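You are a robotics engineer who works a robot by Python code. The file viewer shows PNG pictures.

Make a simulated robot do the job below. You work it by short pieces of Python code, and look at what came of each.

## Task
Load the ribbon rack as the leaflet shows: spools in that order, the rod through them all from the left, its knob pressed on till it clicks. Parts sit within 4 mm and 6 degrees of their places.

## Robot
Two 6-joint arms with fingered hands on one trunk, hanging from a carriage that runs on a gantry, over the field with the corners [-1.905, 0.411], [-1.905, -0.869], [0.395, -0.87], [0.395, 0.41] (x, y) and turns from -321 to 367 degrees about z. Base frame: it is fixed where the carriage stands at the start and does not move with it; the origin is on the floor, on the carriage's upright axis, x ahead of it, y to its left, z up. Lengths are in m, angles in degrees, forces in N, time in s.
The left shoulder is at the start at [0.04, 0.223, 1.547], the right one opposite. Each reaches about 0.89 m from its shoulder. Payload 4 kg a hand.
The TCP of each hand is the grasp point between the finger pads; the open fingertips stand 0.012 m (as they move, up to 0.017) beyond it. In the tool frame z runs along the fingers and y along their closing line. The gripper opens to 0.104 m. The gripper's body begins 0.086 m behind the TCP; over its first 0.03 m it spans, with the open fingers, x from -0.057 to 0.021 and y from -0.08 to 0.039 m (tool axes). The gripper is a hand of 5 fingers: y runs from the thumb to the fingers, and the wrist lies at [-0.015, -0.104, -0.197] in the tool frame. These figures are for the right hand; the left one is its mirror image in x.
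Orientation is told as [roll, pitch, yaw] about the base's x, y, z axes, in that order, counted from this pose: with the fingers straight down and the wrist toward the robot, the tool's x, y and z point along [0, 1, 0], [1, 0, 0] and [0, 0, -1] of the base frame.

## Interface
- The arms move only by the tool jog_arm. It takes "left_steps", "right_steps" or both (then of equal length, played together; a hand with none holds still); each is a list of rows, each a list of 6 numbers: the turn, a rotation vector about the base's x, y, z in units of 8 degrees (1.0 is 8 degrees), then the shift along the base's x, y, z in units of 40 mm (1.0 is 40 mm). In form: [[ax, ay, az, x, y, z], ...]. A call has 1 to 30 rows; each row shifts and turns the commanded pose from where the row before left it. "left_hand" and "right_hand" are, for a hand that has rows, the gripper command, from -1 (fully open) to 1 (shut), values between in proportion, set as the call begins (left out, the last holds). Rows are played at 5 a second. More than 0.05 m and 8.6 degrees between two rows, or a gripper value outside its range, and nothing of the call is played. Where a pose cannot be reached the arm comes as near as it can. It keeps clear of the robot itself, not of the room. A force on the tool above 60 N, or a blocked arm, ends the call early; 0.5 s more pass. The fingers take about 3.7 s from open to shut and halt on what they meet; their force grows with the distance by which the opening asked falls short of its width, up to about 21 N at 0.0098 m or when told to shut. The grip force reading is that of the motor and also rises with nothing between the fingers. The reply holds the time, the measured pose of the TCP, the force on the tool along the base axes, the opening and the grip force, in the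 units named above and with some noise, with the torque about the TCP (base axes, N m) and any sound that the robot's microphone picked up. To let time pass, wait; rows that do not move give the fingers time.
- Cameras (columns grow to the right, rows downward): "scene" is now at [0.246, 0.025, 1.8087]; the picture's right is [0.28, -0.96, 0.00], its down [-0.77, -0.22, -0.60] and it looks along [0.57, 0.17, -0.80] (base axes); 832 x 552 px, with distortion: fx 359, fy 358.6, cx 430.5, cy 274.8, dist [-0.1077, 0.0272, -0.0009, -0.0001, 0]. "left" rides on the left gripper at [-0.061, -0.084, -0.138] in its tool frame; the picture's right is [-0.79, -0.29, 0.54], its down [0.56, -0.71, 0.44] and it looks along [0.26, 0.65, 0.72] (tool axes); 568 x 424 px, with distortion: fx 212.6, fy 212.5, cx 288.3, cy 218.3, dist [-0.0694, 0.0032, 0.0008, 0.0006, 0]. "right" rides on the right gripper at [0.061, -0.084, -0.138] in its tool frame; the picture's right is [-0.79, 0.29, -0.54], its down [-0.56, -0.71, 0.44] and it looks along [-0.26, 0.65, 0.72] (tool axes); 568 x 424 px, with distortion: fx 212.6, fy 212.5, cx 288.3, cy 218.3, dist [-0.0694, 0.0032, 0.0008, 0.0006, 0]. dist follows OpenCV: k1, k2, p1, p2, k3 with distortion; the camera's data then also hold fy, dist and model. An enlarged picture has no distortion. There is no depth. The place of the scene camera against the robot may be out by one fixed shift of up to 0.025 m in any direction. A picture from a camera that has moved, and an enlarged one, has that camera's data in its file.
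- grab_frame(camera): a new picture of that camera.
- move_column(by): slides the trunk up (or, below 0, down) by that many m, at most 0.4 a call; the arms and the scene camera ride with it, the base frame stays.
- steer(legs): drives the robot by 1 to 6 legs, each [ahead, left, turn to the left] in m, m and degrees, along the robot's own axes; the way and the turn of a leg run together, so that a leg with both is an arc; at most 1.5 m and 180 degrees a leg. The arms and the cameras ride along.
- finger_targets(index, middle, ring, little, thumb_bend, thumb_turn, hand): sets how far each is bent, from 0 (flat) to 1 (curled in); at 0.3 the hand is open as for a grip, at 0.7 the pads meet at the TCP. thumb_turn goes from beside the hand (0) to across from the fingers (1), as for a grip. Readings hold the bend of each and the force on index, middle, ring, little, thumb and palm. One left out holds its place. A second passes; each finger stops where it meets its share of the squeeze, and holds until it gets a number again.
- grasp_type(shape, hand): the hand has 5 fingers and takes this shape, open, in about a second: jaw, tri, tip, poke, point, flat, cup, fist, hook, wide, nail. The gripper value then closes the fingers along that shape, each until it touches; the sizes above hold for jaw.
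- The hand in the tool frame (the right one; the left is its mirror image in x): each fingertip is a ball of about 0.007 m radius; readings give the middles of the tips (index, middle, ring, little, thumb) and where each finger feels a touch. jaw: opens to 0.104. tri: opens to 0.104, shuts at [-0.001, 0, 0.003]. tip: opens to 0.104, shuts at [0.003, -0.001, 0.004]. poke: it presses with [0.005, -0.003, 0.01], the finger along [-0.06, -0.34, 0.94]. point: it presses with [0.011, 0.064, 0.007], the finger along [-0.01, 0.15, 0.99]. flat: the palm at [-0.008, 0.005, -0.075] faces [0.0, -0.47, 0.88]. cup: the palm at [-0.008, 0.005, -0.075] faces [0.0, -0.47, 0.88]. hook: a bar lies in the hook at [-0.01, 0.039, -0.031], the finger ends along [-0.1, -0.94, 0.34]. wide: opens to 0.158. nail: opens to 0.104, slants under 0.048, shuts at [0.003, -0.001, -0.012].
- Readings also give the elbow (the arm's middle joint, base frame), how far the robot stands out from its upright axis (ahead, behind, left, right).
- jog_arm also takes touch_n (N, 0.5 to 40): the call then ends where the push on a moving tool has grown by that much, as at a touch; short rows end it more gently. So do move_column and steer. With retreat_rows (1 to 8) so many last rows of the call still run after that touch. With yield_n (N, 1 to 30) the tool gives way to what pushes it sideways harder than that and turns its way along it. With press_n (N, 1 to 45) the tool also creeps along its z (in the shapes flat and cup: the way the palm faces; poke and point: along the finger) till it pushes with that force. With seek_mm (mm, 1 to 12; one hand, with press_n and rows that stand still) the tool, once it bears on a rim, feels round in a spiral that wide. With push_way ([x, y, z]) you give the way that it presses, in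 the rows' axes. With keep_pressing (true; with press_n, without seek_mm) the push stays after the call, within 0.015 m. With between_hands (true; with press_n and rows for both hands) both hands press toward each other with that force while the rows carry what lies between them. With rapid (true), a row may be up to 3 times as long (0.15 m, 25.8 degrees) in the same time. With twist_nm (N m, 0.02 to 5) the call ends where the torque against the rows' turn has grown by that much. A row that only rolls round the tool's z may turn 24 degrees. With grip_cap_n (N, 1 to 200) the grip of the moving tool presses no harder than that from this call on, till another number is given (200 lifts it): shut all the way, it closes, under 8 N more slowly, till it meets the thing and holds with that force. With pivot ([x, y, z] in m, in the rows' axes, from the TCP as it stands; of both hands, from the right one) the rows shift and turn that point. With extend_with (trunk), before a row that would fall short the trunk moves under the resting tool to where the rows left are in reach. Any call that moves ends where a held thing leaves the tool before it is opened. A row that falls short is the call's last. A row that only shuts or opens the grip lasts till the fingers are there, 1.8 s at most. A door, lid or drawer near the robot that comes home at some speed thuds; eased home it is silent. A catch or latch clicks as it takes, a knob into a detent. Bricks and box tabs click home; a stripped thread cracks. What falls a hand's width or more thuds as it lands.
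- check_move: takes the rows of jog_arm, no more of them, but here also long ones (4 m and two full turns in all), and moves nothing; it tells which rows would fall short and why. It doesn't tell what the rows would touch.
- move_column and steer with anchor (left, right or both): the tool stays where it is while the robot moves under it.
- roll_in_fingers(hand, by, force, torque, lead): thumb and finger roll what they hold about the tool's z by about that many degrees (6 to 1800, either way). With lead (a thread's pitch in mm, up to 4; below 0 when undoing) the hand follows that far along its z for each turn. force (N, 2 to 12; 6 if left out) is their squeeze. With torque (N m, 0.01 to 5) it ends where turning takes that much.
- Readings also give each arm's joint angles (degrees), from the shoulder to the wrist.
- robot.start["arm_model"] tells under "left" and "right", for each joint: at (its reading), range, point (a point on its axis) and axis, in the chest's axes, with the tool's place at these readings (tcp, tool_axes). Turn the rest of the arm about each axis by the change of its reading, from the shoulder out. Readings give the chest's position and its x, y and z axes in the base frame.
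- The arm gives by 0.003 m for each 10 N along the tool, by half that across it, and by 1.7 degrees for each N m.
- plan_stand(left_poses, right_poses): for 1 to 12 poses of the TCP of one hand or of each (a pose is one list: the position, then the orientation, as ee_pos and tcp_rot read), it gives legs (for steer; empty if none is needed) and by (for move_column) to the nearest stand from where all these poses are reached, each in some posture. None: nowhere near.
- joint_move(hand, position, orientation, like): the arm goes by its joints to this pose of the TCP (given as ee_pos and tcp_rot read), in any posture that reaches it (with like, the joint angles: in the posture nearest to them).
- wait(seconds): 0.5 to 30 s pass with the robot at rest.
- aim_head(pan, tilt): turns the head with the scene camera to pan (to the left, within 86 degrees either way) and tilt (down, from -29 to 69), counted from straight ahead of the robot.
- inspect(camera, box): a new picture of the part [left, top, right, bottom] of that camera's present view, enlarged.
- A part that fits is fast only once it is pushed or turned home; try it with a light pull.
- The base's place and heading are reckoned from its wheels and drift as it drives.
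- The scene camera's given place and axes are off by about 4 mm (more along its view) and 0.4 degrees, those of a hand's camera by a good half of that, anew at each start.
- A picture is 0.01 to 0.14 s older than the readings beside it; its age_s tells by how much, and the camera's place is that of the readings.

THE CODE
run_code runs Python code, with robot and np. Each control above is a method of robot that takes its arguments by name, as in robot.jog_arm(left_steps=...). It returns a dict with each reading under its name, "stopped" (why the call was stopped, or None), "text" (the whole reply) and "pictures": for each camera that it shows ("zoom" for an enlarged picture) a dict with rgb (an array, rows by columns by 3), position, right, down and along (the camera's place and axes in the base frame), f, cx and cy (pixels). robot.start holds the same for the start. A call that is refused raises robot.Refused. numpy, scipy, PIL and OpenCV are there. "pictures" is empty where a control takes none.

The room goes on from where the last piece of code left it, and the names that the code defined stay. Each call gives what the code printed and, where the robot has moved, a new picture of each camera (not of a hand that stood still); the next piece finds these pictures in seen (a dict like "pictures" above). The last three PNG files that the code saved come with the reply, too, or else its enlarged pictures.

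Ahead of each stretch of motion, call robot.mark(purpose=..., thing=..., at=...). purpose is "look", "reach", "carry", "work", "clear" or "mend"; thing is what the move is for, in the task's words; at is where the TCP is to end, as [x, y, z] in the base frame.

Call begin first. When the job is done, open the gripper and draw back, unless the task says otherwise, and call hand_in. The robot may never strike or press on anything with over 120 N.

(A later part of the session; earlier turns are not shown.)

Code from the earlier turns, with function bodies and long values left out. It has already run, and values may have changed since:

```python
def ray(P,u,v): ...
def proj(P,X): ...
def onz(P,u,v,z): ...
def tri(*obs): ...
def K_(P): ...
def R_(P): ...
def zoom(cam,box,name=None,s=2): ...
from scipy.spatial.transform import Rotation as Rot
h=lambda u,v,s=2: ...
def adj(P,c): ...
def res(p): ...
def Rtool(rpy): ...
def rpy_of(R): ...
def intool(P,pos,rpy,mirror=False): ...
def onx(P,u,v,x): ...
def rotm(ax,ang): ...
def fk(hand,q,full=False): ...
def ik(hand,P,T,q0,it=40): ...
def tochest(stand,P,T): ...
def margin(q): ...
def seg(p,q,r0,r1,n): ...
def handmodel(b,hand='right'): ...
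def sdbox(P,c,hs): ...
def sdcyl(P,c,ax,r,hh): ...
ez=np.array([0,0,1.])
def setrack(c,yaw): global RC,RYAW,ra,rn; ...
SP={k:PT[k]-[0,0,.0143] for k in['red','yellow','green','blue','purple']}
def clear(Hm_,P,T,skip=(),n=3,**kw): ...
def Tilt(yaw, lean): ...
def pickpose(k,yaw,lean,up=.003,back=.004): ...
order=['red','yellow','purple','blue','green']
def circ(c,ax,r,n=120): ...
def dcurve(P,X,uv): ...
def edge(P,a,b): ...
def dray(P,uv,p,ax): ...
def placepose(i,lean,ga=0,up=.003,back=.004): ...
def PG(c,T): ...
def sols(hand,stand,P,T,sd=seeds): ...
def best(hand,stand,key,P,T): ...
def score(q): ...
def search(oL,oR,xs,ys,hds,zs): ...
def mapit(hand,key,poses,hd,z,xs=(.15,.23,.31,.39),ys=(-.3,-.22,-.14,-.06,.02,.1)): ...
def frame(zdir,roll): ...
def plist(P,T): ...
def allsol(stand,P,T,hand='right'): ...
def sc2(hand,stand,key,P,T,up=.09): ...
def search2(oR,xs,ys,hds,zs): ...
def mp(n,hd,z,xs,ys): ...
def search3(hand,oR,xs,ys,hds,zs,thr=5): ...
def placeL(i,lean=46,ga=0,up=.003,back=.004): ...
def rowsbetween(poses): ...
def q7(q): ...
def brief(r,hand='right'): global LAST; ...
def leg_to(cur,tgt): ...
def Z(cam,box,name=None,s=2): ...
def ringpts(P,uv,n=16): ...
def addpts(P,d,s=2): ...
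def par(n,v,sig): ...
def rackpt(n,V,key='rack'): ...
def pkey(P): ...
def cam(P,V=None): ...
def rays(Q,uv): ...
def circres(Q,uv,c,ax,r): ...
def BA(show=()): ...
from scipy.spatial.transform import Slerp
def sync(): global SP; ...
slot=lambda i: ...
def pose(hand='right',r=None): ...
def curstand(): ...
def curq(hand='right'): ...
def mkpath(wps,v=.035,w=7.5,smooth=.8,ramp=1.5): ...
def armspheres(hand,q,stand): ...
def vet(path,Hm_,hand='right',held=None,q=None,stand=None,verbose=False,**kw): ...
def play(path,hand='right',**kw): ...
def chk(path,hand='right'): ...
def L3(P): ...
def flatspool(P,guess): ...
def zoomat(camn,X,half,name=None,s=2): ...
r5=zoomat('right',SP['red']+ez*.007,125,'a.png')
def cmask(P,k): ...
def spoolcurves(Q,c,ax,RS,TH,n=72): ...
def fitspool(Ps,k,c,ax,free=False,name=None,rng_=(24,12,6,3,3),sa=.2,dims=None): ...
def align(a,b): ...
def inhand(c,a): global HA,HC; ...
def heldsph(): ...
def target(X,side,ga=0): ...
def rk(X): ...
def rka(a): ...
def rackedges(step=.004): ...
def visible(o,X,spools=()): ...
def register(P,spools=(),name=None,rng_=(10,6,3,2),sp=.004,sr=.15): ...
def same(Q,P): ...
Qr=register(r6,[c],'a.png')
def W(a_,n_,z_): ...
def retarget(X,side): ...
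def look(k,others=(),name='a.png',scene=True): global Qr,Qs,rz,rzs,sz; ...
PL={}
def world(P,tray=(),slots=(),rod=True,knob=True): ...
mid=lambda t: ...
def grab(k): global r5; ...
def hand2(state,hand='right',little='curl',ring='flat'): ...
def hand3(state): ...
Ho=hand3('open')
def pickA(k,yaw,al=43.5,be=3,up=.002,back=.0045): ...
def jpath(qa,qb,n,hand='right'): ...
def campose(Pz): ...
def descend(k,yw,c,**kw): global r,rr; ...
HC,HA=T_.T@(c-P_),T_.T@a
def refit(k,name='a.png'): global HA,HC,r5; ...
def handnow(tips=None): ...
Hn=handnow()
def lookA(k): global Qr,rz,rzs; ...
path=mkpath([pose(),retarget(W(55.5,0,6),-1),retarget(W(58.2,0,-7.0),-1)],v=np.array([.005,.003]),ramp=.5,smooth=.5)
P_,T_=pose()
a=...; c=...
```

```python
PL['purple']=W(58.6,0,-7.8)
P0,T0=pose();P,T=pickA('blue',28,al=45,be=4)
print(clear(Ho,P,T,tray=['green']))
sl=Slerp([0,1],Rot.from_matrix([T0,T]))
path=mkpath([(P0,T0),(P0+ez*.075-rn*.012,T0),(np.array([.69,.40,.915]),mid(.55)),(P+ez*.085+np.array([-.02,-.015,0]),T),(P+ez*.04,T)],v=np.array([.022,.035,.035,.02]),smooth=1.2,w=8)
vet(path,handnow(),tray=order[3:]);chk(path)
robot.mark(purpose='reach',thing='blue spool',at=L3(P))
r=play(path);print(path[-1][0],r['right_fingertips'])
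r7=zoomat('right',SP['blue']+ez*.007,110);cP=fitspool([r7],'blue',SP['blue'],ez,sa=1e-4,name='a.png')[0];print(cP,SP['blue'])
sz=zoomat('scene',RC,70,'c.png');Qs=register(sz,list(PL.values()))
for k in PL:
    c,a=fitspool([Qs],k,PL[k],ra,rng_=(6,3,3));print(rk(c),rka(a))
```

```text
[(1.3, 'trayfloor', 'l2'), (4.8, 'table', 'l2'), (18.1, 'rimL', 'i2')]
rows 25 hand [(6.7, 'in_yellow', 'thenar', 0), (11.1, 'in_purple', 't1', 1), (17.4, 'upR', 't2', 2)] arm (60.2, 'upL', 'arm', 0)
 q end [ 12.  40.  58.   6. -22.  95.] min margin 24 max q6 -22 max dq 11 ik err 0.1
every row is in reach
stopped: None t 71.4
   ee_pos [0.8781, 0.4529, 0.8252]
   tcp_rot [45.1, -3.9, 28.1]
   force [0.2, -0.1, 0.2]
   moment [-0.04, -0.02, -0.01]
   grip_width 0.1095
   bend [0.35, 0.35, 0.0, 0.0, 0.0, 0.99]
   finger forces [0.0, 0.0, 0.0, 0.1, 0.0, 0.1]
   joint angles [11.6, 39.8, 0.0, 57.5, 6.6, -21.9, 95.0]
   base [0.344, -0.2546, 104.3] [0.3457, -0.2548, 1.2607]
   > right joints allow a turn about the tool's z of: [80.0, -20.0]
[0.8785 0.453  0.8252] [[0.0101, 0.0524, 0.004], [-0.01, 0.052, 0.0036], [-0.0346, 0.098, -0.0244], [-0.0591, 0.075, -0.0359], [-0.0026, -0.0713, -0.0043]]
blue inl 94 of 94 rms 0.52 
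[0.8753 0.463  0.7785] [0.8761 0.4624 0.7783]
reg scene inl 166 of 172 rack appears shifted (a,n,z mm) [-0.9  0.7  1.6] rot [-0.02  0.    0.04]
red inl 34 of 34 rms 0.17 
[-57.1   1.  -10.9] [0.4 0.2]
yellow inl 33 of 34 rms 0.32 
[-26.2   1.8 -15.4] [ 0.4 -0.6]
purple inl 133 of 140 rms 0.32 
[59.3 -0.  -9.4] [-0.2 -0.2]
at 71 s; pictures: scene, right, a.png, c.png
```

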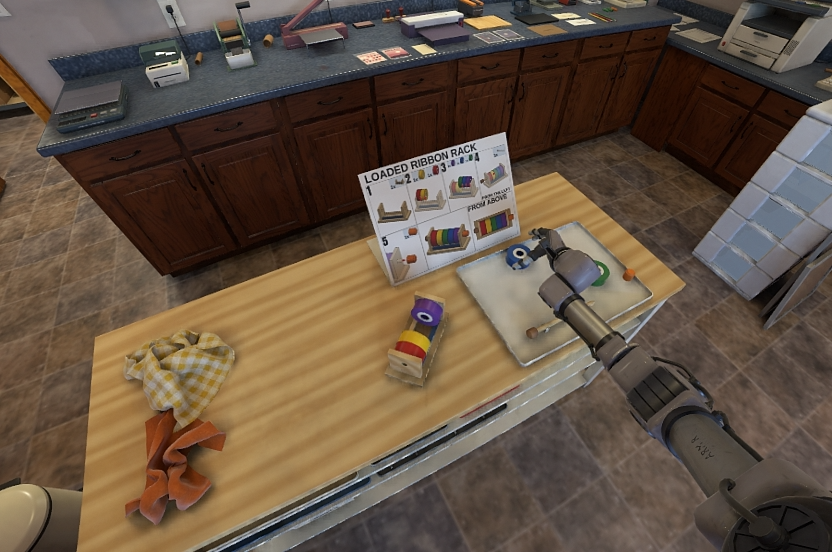

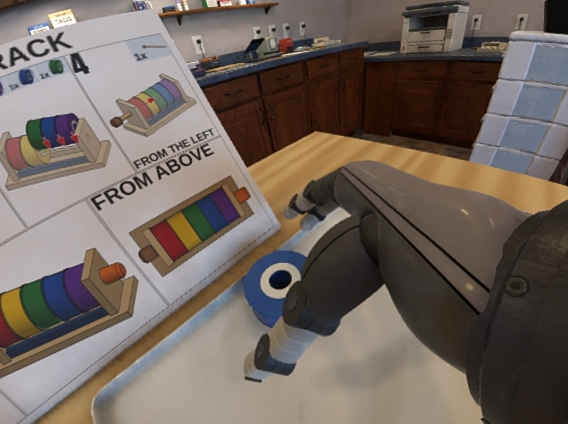

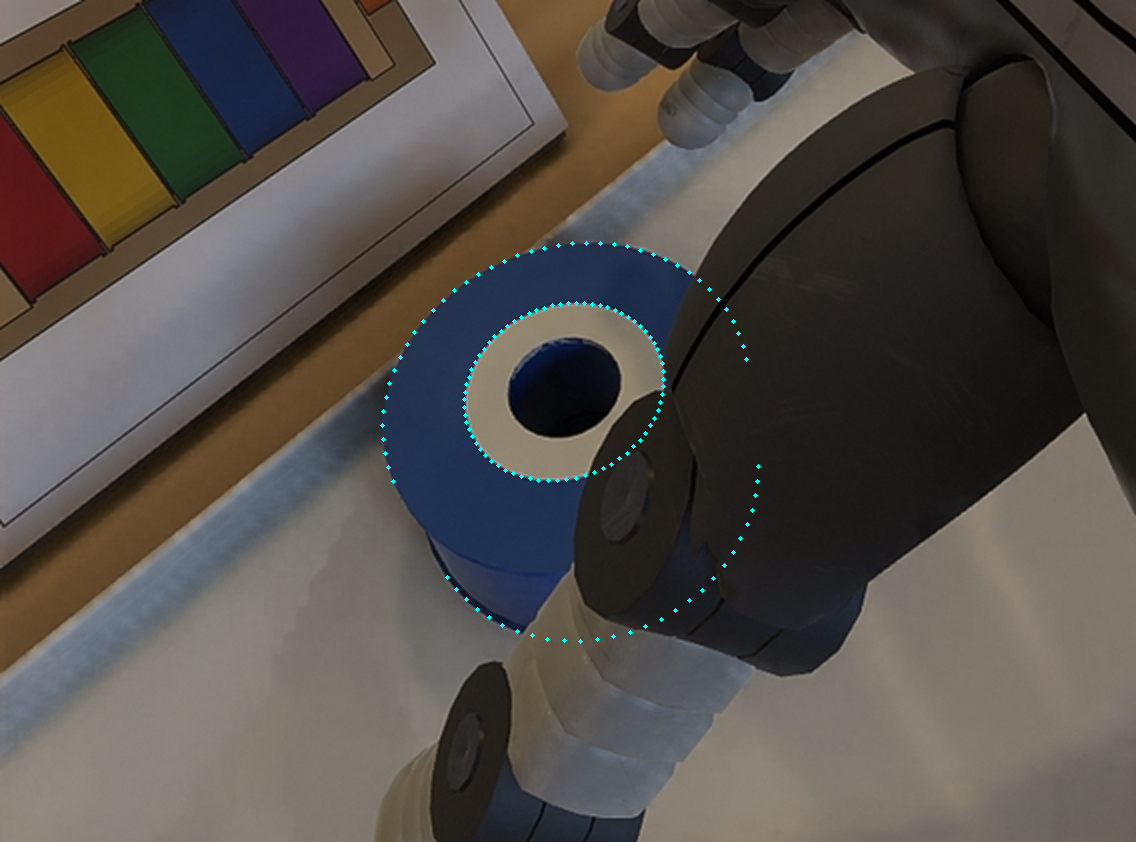

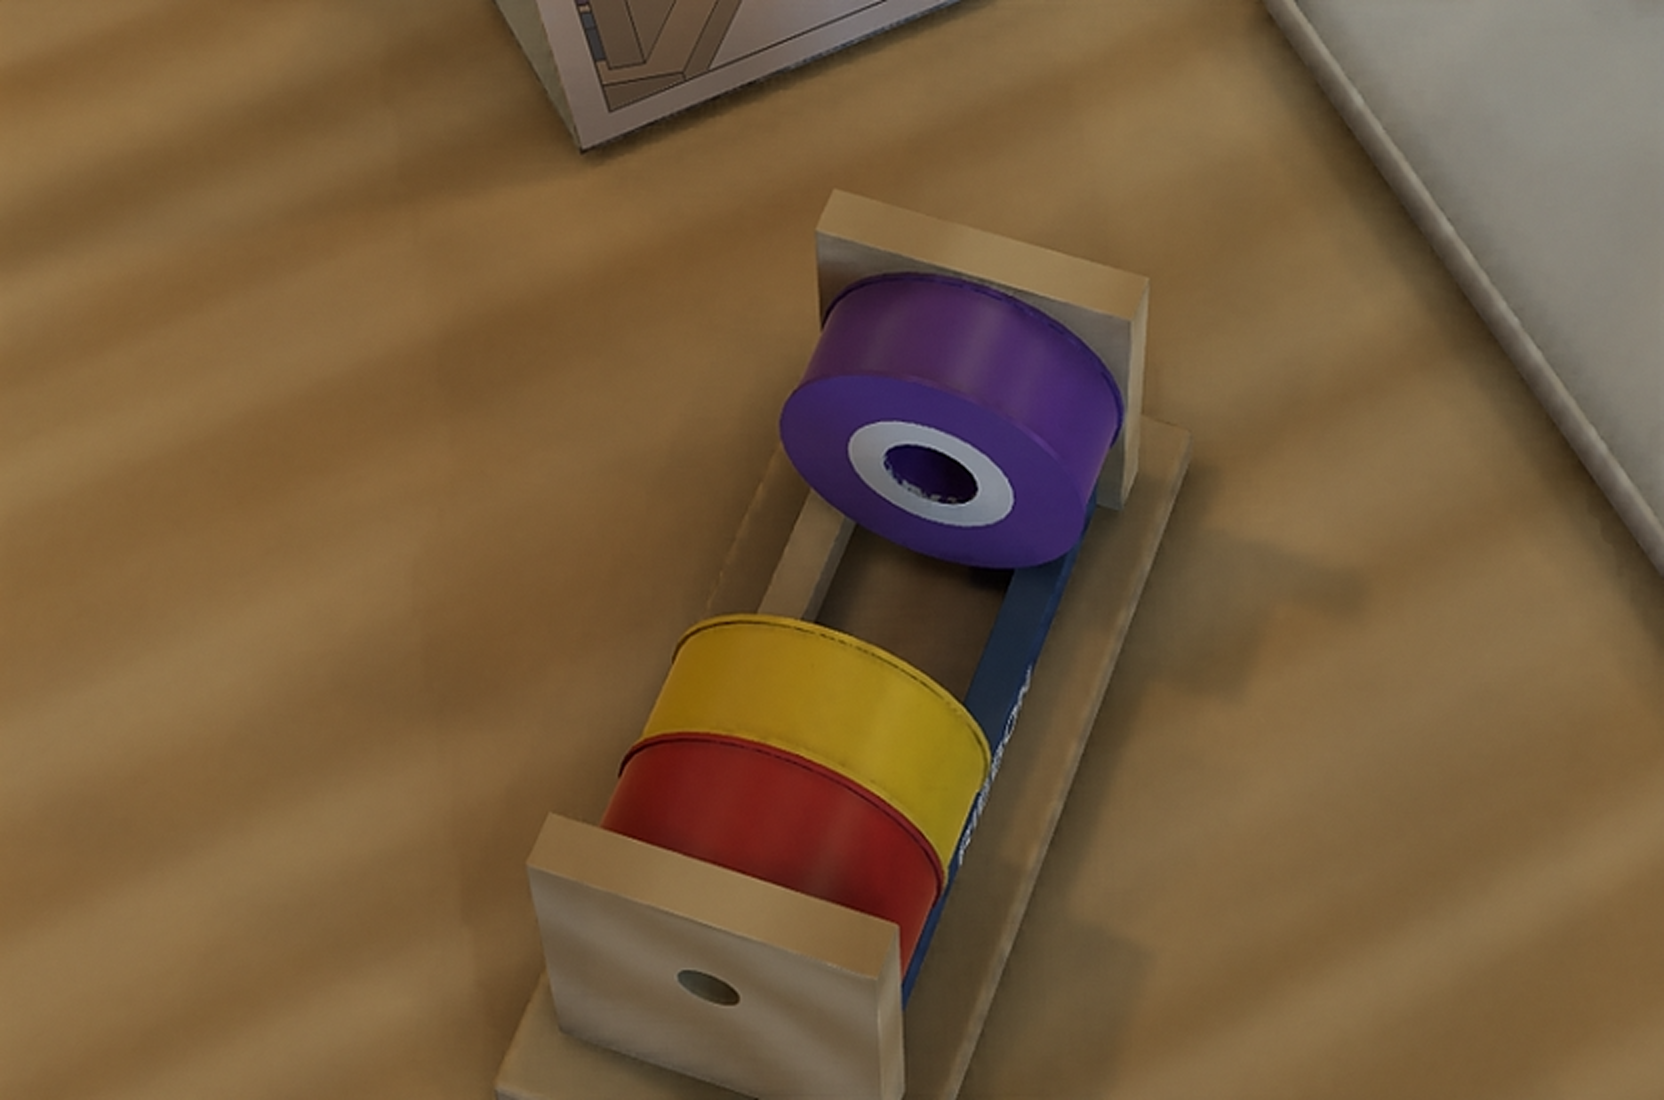

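```python
r=robot.finger_targets(hand='right',thumb_bend=.37);brief(r);print(r['right_fingertips'])
r7=zoomat('right',SP['blue']+ez*.007,110,'a.png');cP=fitspool([r7],'blue',SP['blue'],ez,sa=1e-4)[0];print(cP)
```

```text
stopped: None t 72.6
   ee_pos [0.8781, 0.4529, 0.8254]
   tcp_rot [45.0, -4.0, 27.9]
   force [-0.3, -0.7, 0.6]
   moment [-0.02, 0.01, 0.0]
   grip_width 0.0926
   bend [0.35, 0.35, 0.0, 0.0, 0.33, 0.99]
   finger forces [0.0, 0.1, 0.0, 0.0, 0.1, 0.0]
   joint angles [11.5, 39.8, 0.0, 57.5, 6.3, -22.0, 95.2]
   base [0.344, -0.2546, 104.3] [0.3458, -0.2548, 1.2607]
   > left_mean force: [0.03, -0.08, 0.22]
   > right_mean force: [-0.2, 0.0, 0.29]
[[0.0101, 0.0524, 0.004], [-0.01, 0.052, 0.0036], [-0.0346, 0.098, -0.0244], [-0.0591, 0.075, -0.0359], [-0.002, -0.0542, 0.0026]]
blue inl 81 of 83 rms 0.47 
[0.8753 0.4628 0.7787]
at 73 s; pictures: scene, right, a.png
```

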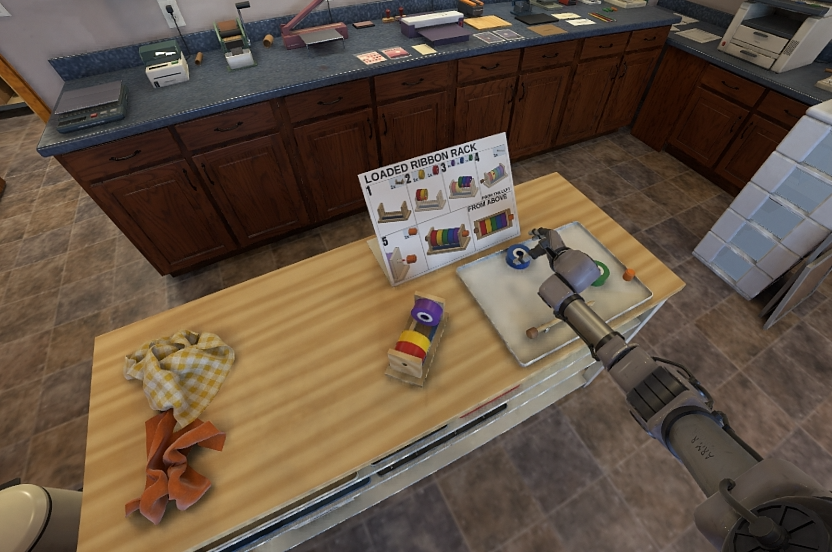

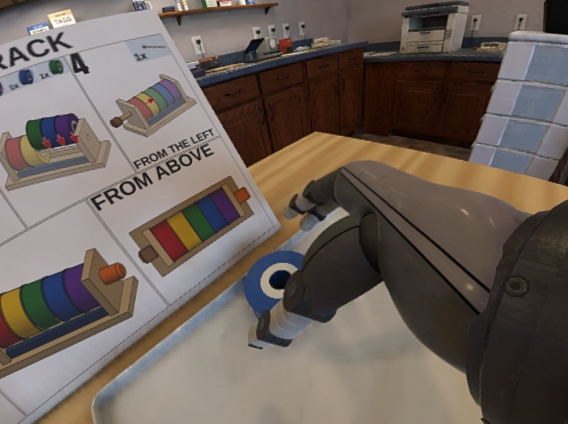

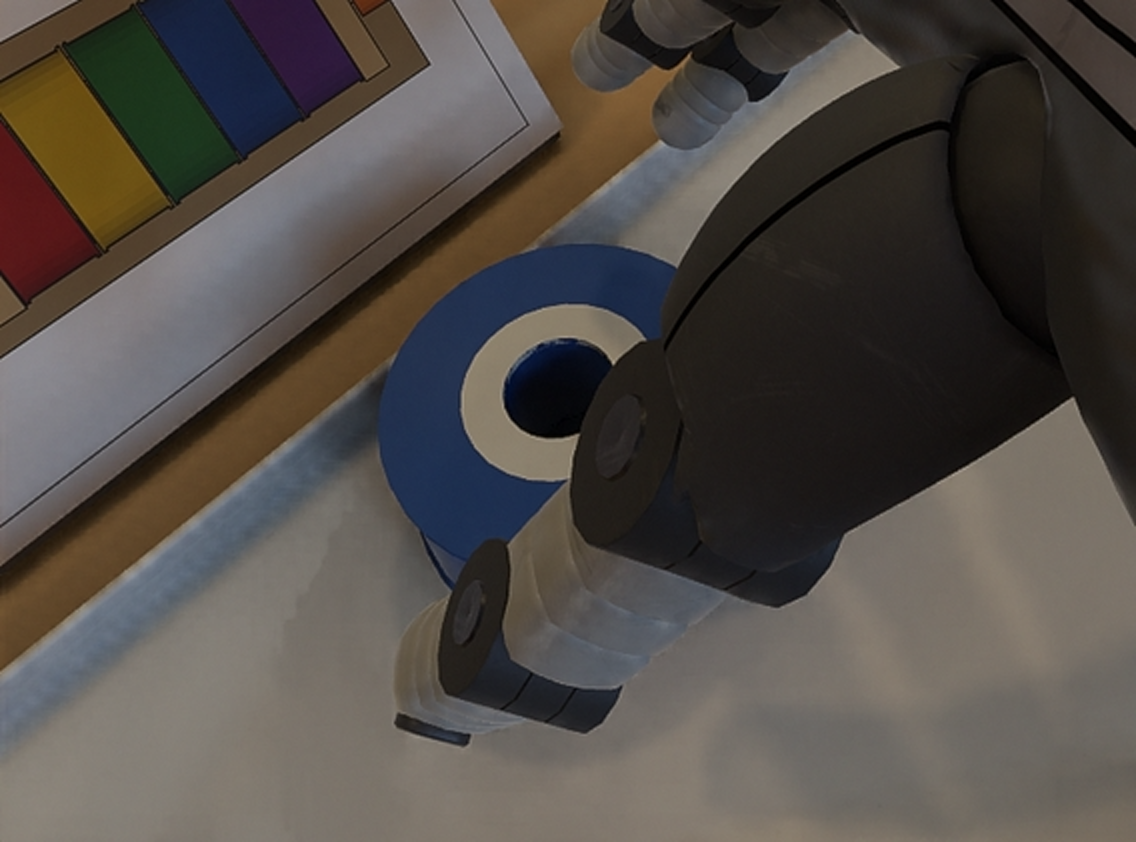

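```python
ok=descend('blue',28,cP,al=45,be=4)
def grab2(k):
    r=robot.finger_targets(hand='right',index=.47,middle=.47,thumb_bend=.65);brief(r);print(r['right_fingertips'],r['right_gripper_force']);refit(k)
if ok:grab2('blue')
```

```text
stopped: None t 74.7
   ee_pos [0.8792, 0.4534, 0.786]
   tcp_rot [45.0, -4.0, 27.9]
   force [-0.7, 0.2, 0.7]
   moment [-0.03, 0.02, -0.01]
   grip_width 0.0932
   bend [0.35, 0.35, 0.0, 0.0, 0.33, 0.99]
   finger forces [0.0, 0.1, 0.1, 0.0, 0.0, 0.0]
   joint angles [16.6, 36.0, 0.0, 45.3, 3.8, -13.8, 92.7]
   base [0.344, -0.2546, 104.3] [0.3458, -0.2548, 1.2607]
   > right joints allow a turn about the tool's z of: [60.0, -10.0]
[0.8776 0.4534 0.7856]
blue inl 118 of 120 rms 0.55 
offset from plan [-0.0008  0.0006  0.0004]
stopped: None t 76.0
   ee_pos [0.8792, 0.4534, 0.786]
   tcp_rot [45.0, -4.0, 27.9]
   force [0.1, 0.3, -0.2]
   moment [0.0, 0.02, 0.03]
   grip_width 0.0659
   bend [0.46, 0.5, 0.0, 0.0, 0.33, 0.99]
   finger forces [2.9, 1.6, 0.0, 0.0, 4.4, 0.0]
   joint angles [16.6, 36.0, 0.0, 45.4, 3.9, -13.9, 92.7]
   base [0.344, -0.2546, 104.3] [0.3458, -0.2547, 1.2607]
   > left_mean force: [-0.11, 0.06, 0.08]
   > right_mean force: [-0.07, 0.17, -0.03]
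   > right_touch: [[0.0087, 0.0325, 0.0038], [-0.0094, 0.0277, 0.0037], -, -, [0.0004, -0.0366, 0.0038]]
[[0.0091, 0.037, 0.005], [-0.0107, 0.034, 0.0029], [-0.0346, 0.098, -0.0244], [-0.0591, 0.075, -0.0359], [0.0009, -0.0434, 0.0063]] 5.4
blue inl 111 of 114 rms 0.53 
[0.8695 0.4607 0.7794] [-0.01    0.0013  0.9999] in hand [ 0.0032 -0.0051  0.0113] [ 0.7099  0.0616 -0.7016]
at 76 s; pictures: scene, right, a.png
```

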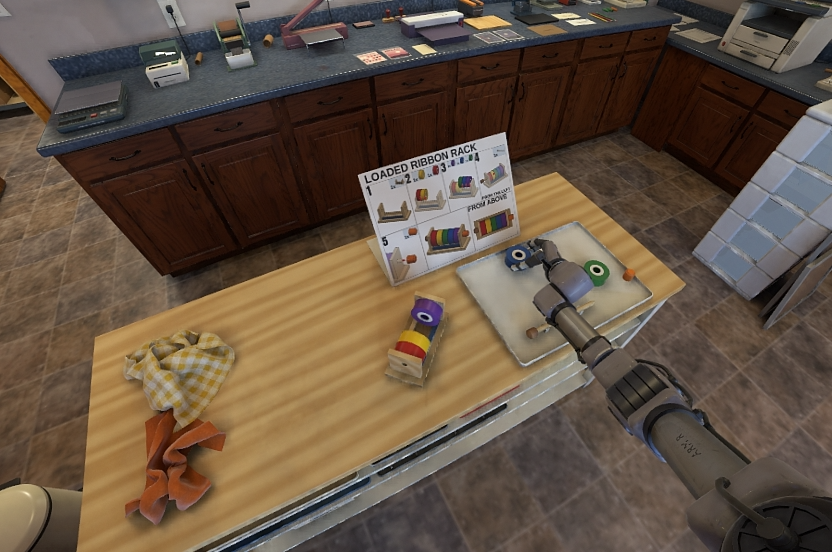

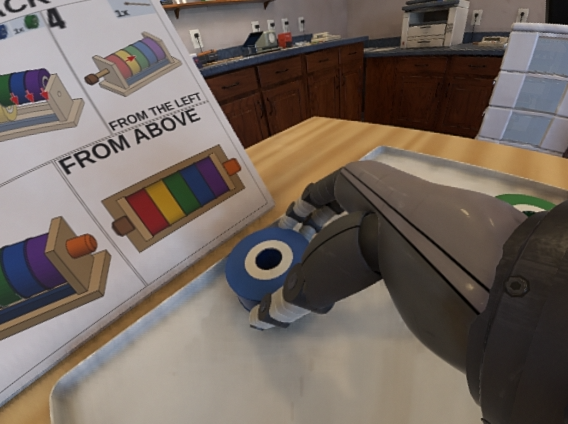

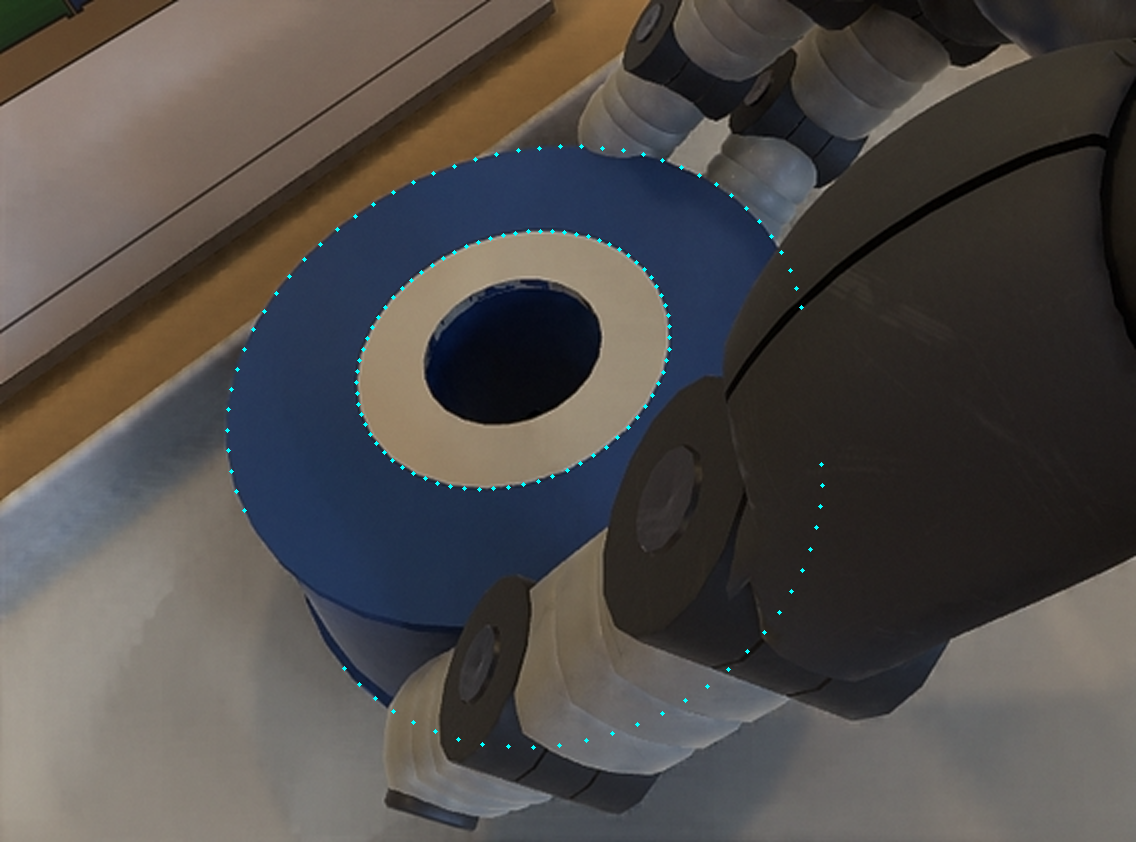

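```python
Hn=handnow();print(clear(Hn,*target(W(30.5,0,-7.6),-1)))
P0,T0=campose(r5);P1,T1=target(W(16,0,28),-1)
sl=Slerp([0,1],Rot.from_matrix([T0,T1]))
path=mkpath([(P0,T0),(P0+ez*.05+np.array([-.005,-.008,0]),T0),(np.array([.78,.41,.905]),mid(.3)),(P1+ez*.075-rn*.025,mid(.97)),(P1,T1)],v=np.array([.02,.035,.035,.02]),smooth=1.2,w=8)
vet(path,Hn,held=heldsph(),tray=order[4:]);chk(path)
robot.mark(purpose='carry',thing='blue spool',at=L3(target(W(30.5,0,-7.6),-1)[0]))
r=play(path);print(r['right_fingertips'])
c,a=lookA('blue')
```

```text
[(5.4, 'in_purple', 'm2'), (9.9, 'in_yellow', 'i0'), (18.2, 'in_red', 'i0')]
rows 24 hand [(1.5, 'trayfloor', 'l2', 0), (8.0, 'trayfloor', 'l2', 1), (22.5, 'in_yellow', 'i2', 24)] arm (39.3, 'rod', 'arm', 0)
 q end [  6.  -3. 104. -13. -56. -48.] min margin 20 max q6 -14 max dq 12 ik err 0.1
 held [(0.6, 'trayfloor'), (7.0, 'trayfloor'), (20.6, 'rimL'), (37.8, 'rimL'), (53.9, 'rimL'), (66.8, 'trayfloor'), (76.8, 'trayfloor'), (87.2, 'trayfloor'), (97.0, 'trayfloor'), (96.4, 'rimN'), (91.5, 'rimN'), (90.2, 'rimN'), (72.7, 'upR'), (55.8, 'upR'), (42.9, 'upR'), (35.1, 'upR'), (30.7, 'upR'), (31.6, 'upR'), (41.4, 'upR'), (42.9, 'in_purple'), (33.2, 'in_purple'), (18.7, 'in_purple'), (14.8, 'in_purple'), (14.6, 'in_purple'), (14.6, 'in_purple')]
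every row is in reach
stopped: None t 81.2
   ee_pos [0.5173, 0.3686, 0.8612]
   tcp_rot [-44.4, -0.1, 136.8]
   force [-0.3, -0.2, 0.4]
   moment [-0.01, 0.0, 0.02]
   grip_width 0.0658
   bend [0.47, 0.5, 0.0, 0.0, 0.33, 0.99]
   finger forces [3.3, 1.4, 0.0, 0.0, 4.6, 0.1]
   joint angles [6.7, -3.1, 0.0, 103.7, -12.7, -55.9, -47.4]
   base [0.344, -0.2546, 104.3] [0.3458, -0.2547, 1.2607]
   > right_touch: [[0.0089, 0.0306, 0.004], [-0.0092, 0.0276, 0.005], -, -, [0.0007, -0.0384, 0.0037]]
   > right joints allow a turn about the tool's z of: [100.0, -150.0]
[[0.0089, 0.0365, 0.0043], [-0.01, 0.0335, 0.0036], [-0.0346, 0.098, -0.0244], [-0.0591, 0.075, -0.0359], [0.001, -0.044, 0.0051]]
reg right inl 105 of 108 rack appears shifted (a,n,z mm) [0.3 0.4 1. ] rot [0.03 0.01 0.02]
blue inl 76 of 80 rms 0.39 
 hand cam [17.3 -0.1 26.2] [-0.5 -2.1]
at 81 s; pictures: scene, right, b.png, a.png
```

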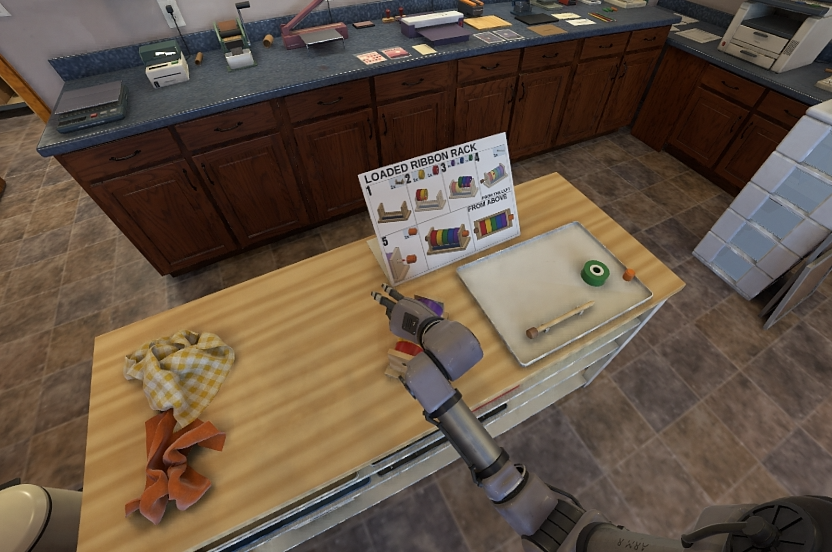

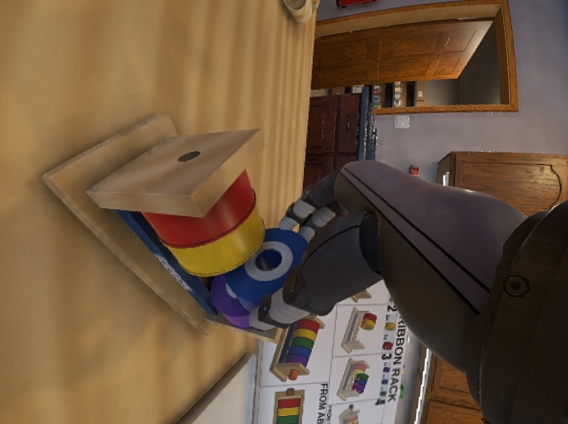

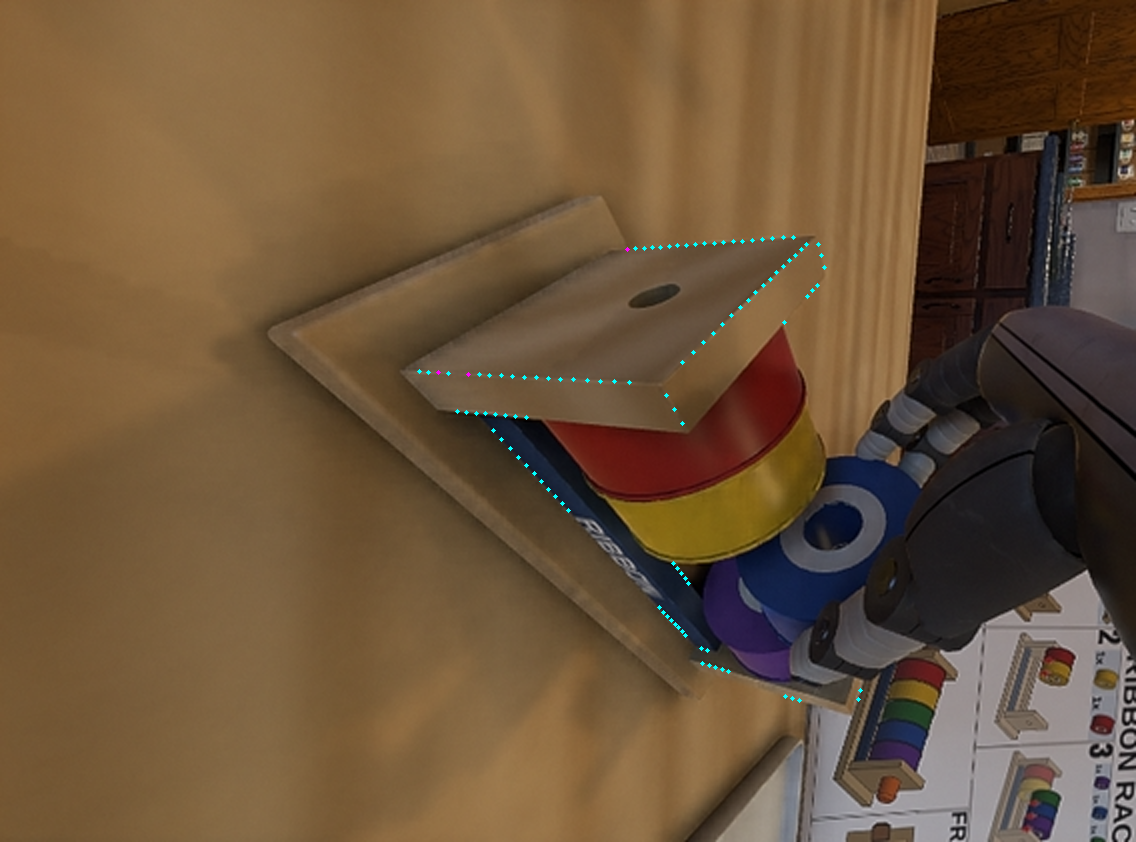

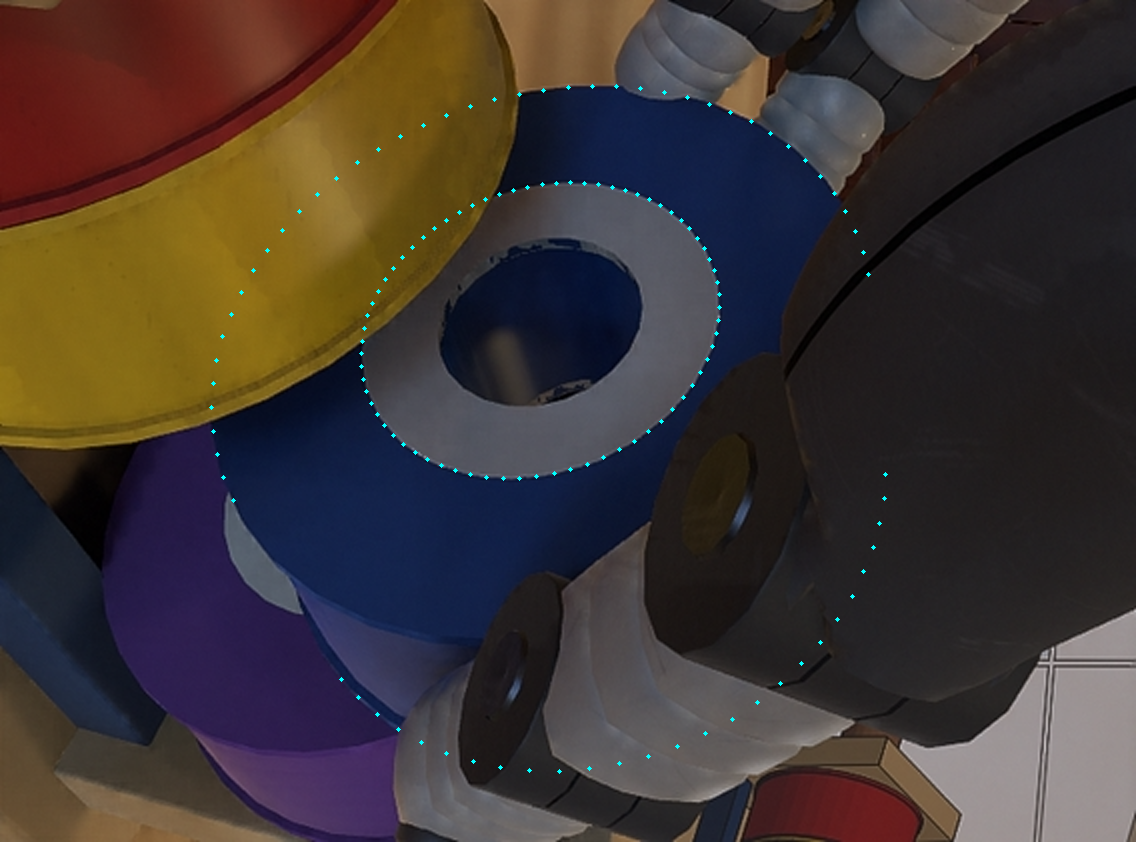

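```python
def camM(Q):return np.c_[Q['right'],Q['down'],Q['along']]
def keepcam(c,a):
    global CC,CA
    CC,CA=camM(Qr).T@(c-Qr['position']),camM(Qr).T@a
def viacam():
    c,a=Qr['position']+camM(Qr)@CC,camM(Qr)@CA;print(' by camera',rk(c),rka(a));return c,a
keepcam(c,a);inhand(c,a)
path=mkpath([pose(),retarget(W(27.5,-1,6),-1),retarget(W(30.6,-1.6,-7.4),-1)],v=np.array([.005,.003]),ramp=.5,smooth=.5)
vet(path,Hn,held=heldsph());print(clear(Hn,*path[-1],n=4))
r=play(path,touch_n=2.5)
c,a=lookA('blue');viacam()
```

```text
in hand [ 0.0064 -0.0042  0.0118] [ 0.6872  0.0644 -0.7236]
rows 10 hand [(3.5, 'in_purple', 'm2', 10), (4.4, 'in_purple', 'm2', 9), (5.7, 'in_purple', 'm2', 8)] arm (87.3, 'upL', 'arm', 10)
 q end [  5.  -1.  98. -13. -48. -46.] min margin 20 max q6 -48 max dq 1 ik err 0.1
 held [(13.6, 'in_purple'), (11.9, 'in_purple'), (9.7, 'in_purple'), (7.4, 'in_purple'), (5.2, 'in_purple'), (3.2, 'in_purple'), (2.4, 'in_purple'), (1.8, 'in_purple'), (1.1, 'in_purple'), (0.5, 'in_purple'), (0.0, 'in_purple')]
[(3.5, 'in_purple', 'm2'), (9.0, 'in_yellow', 'i0'), (17.9, 'in_red', 'i0'), (25.6, 'rails', 'i2')]
stopped: None t 83.5
   ee_pos [0.5254, 0.3748, 0.8264]
   tcp_rot [-46.6, 0.1, 137.2]
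   force [0.2, -0.7, -0.4]
   moment [0.0, -0.03, 0.0]
   grip_width 0.0658
   bend [0.47, 0.5, 0.0, 0.0, 0.33, 0.99]
   finger forces [3.3, 1.3, 0.1, 0.0, 4.6, 0.1]
   joint angles [5.1, -1.7, 0.0, 97.7, -14.2, -47.3, -45.9]
   base [0.344, -0.2546, 104.3] [0.3458, -0.2549, 1.2607]
   > right_touch: [[0.0091, 0.0307, 0.0036], [-0.0091, 0.0272, 0.004], -, -, [0.0007, -0.0383, 0.0037]]
   > right joints allow a turn about the tool's z of: [20.0, -160.0]
reg right inl 90 of 101 rack appears shifted (a,n,z mm) [ 0.9 -0.7  1.4] rot [ 0.02  0.01 -0.  ]
blue inl 31 of 33 rms 0.29 
 hand cam [28.6 -1.9 -7.4] [-0.3  0. ]
 by camera [27.8 -2.2 -7.1] [-0.1  0.3]
at 84 s; pictures: scene, right, b.png, a.png
```

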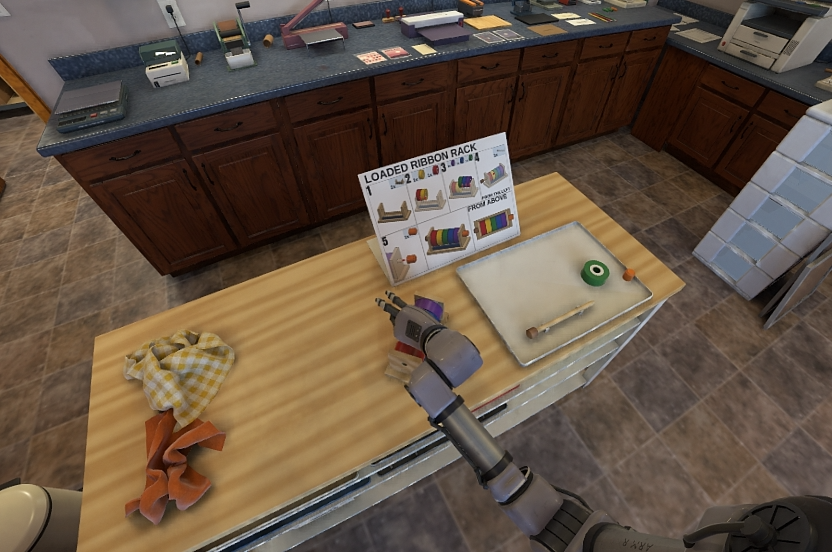

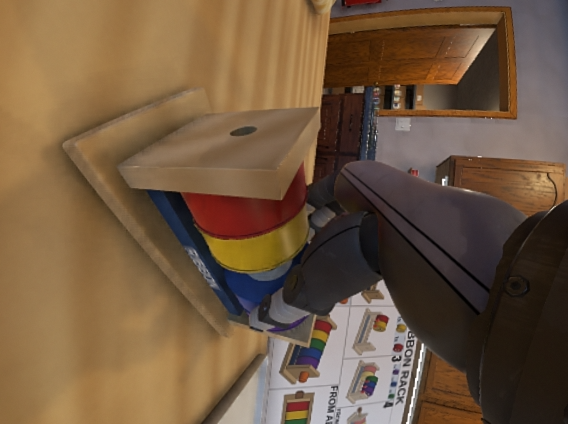

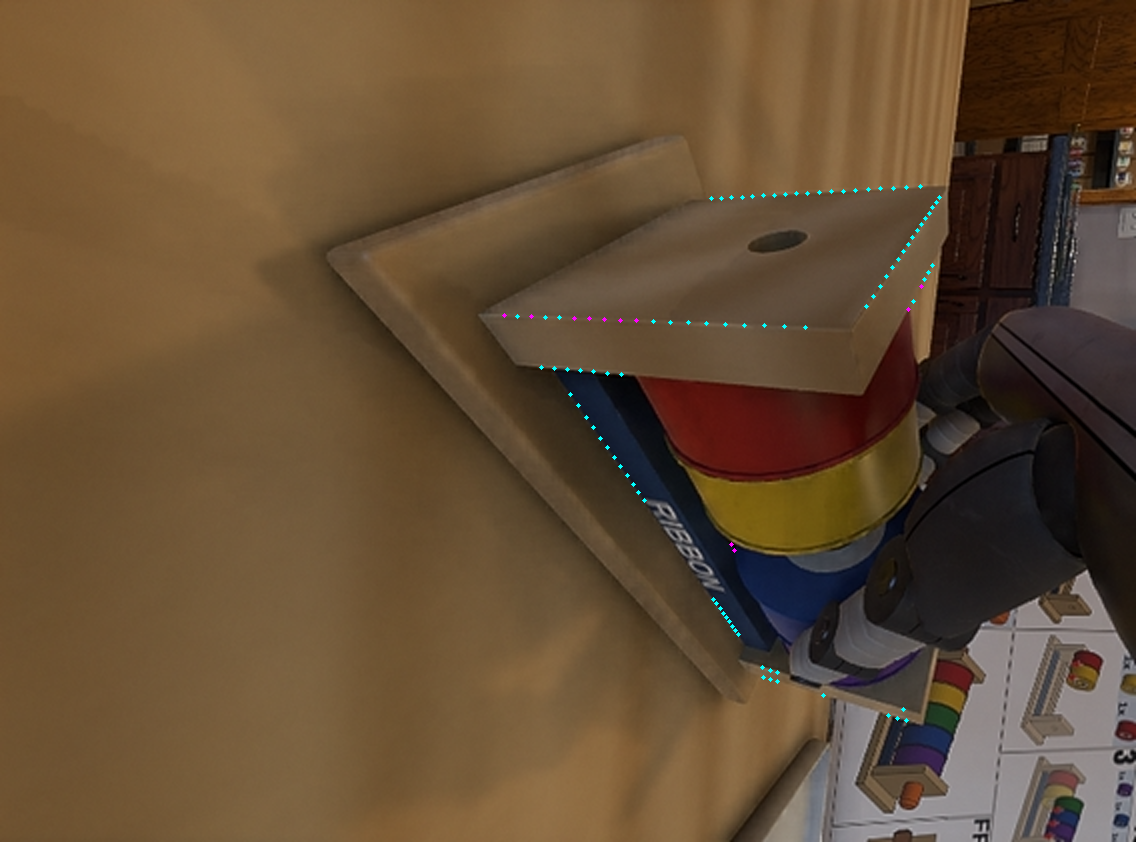

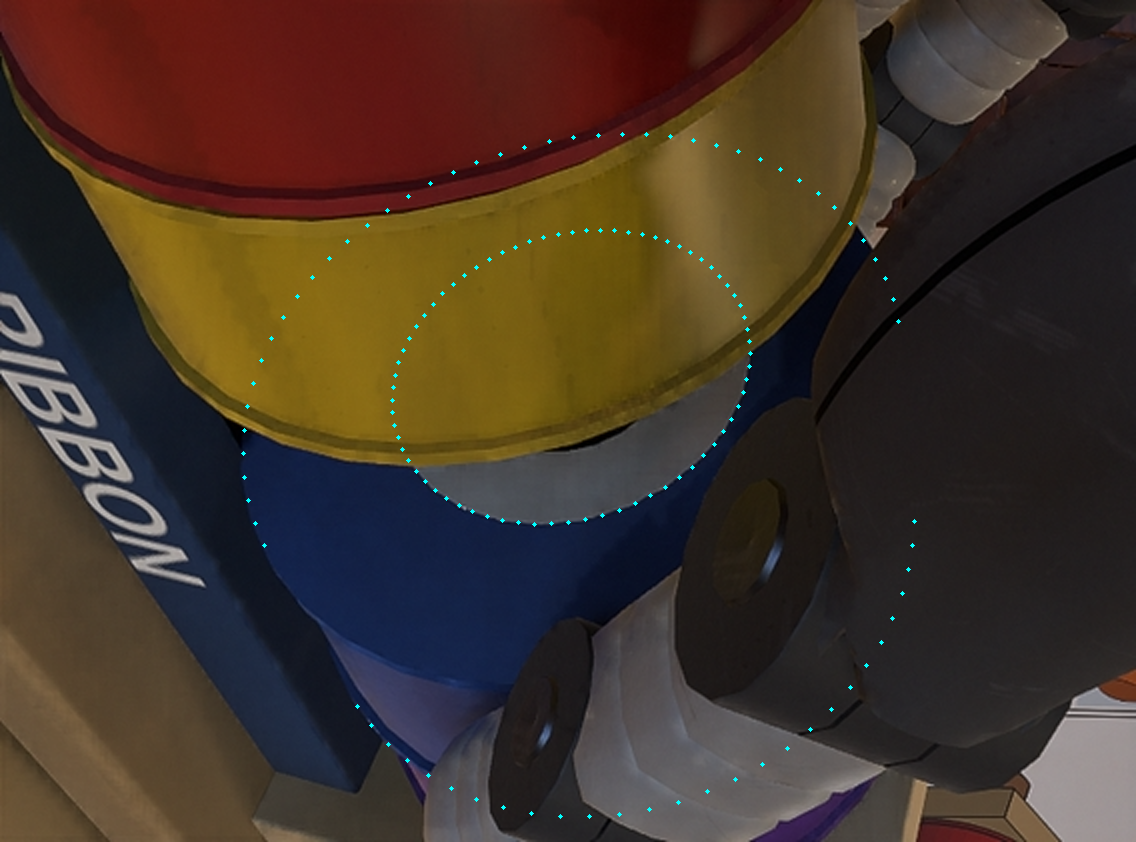

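```python
P_,T_=pose()
r=play([(P_,T_),(P_+ra*.0025+rn*.0015-ez*.0004,T_)])
c,a=lookA('blue');c,a=viacam()
sz=zoomat('scene',W(40,0,10),45,'c.png')
```

```text
stopped: None t 84.1
   ee_pos [0.5259, 0.3775, 0.8269]
   tcp_rot [-46.8, 0.1, 137.2]
   force [-0.2, -0.2, -0.5]
   moment [-0.01, 0.0, -0.04]
   grip_width 0.0658
   bend [0.47, 0.5, 0.0, 0.0, 0.33, 0.99]
   finger forces [3.4, 1.2, 0.1, 0.0, 4.6, 0.1]
   joint angles [5.6, -1.4, 0.0, 97.1, -14.0, -47.2, -45.8]
   base [0.344, -0.2546, 104.3] [0.3458, -0.2546, 1.2607]
   > right_touch: [[0.0084, 0.031, 0.0045], [-0.009, 0.0275, 0.0042], -, -, [0.0004, -0.038, 0.0042]]
   > right joints allow a turn about the tool's z of: [20.0, -160.0]
reg right inl 102 of 107 rack appears shifted (a,n,z mm) [0.3 0.5 1.2] rot [ 0.04 -0.   -0.01]
blue inl 37 of 39 rms 0.29 
 hand cam [30.4  0.1 -6.9] [-0.2 -0.5]
 by camera [30.7  0.2 -6.7] [-0.   0.4]
at 84 s; pictures: scene, right, b.png, a.png, c.png
```

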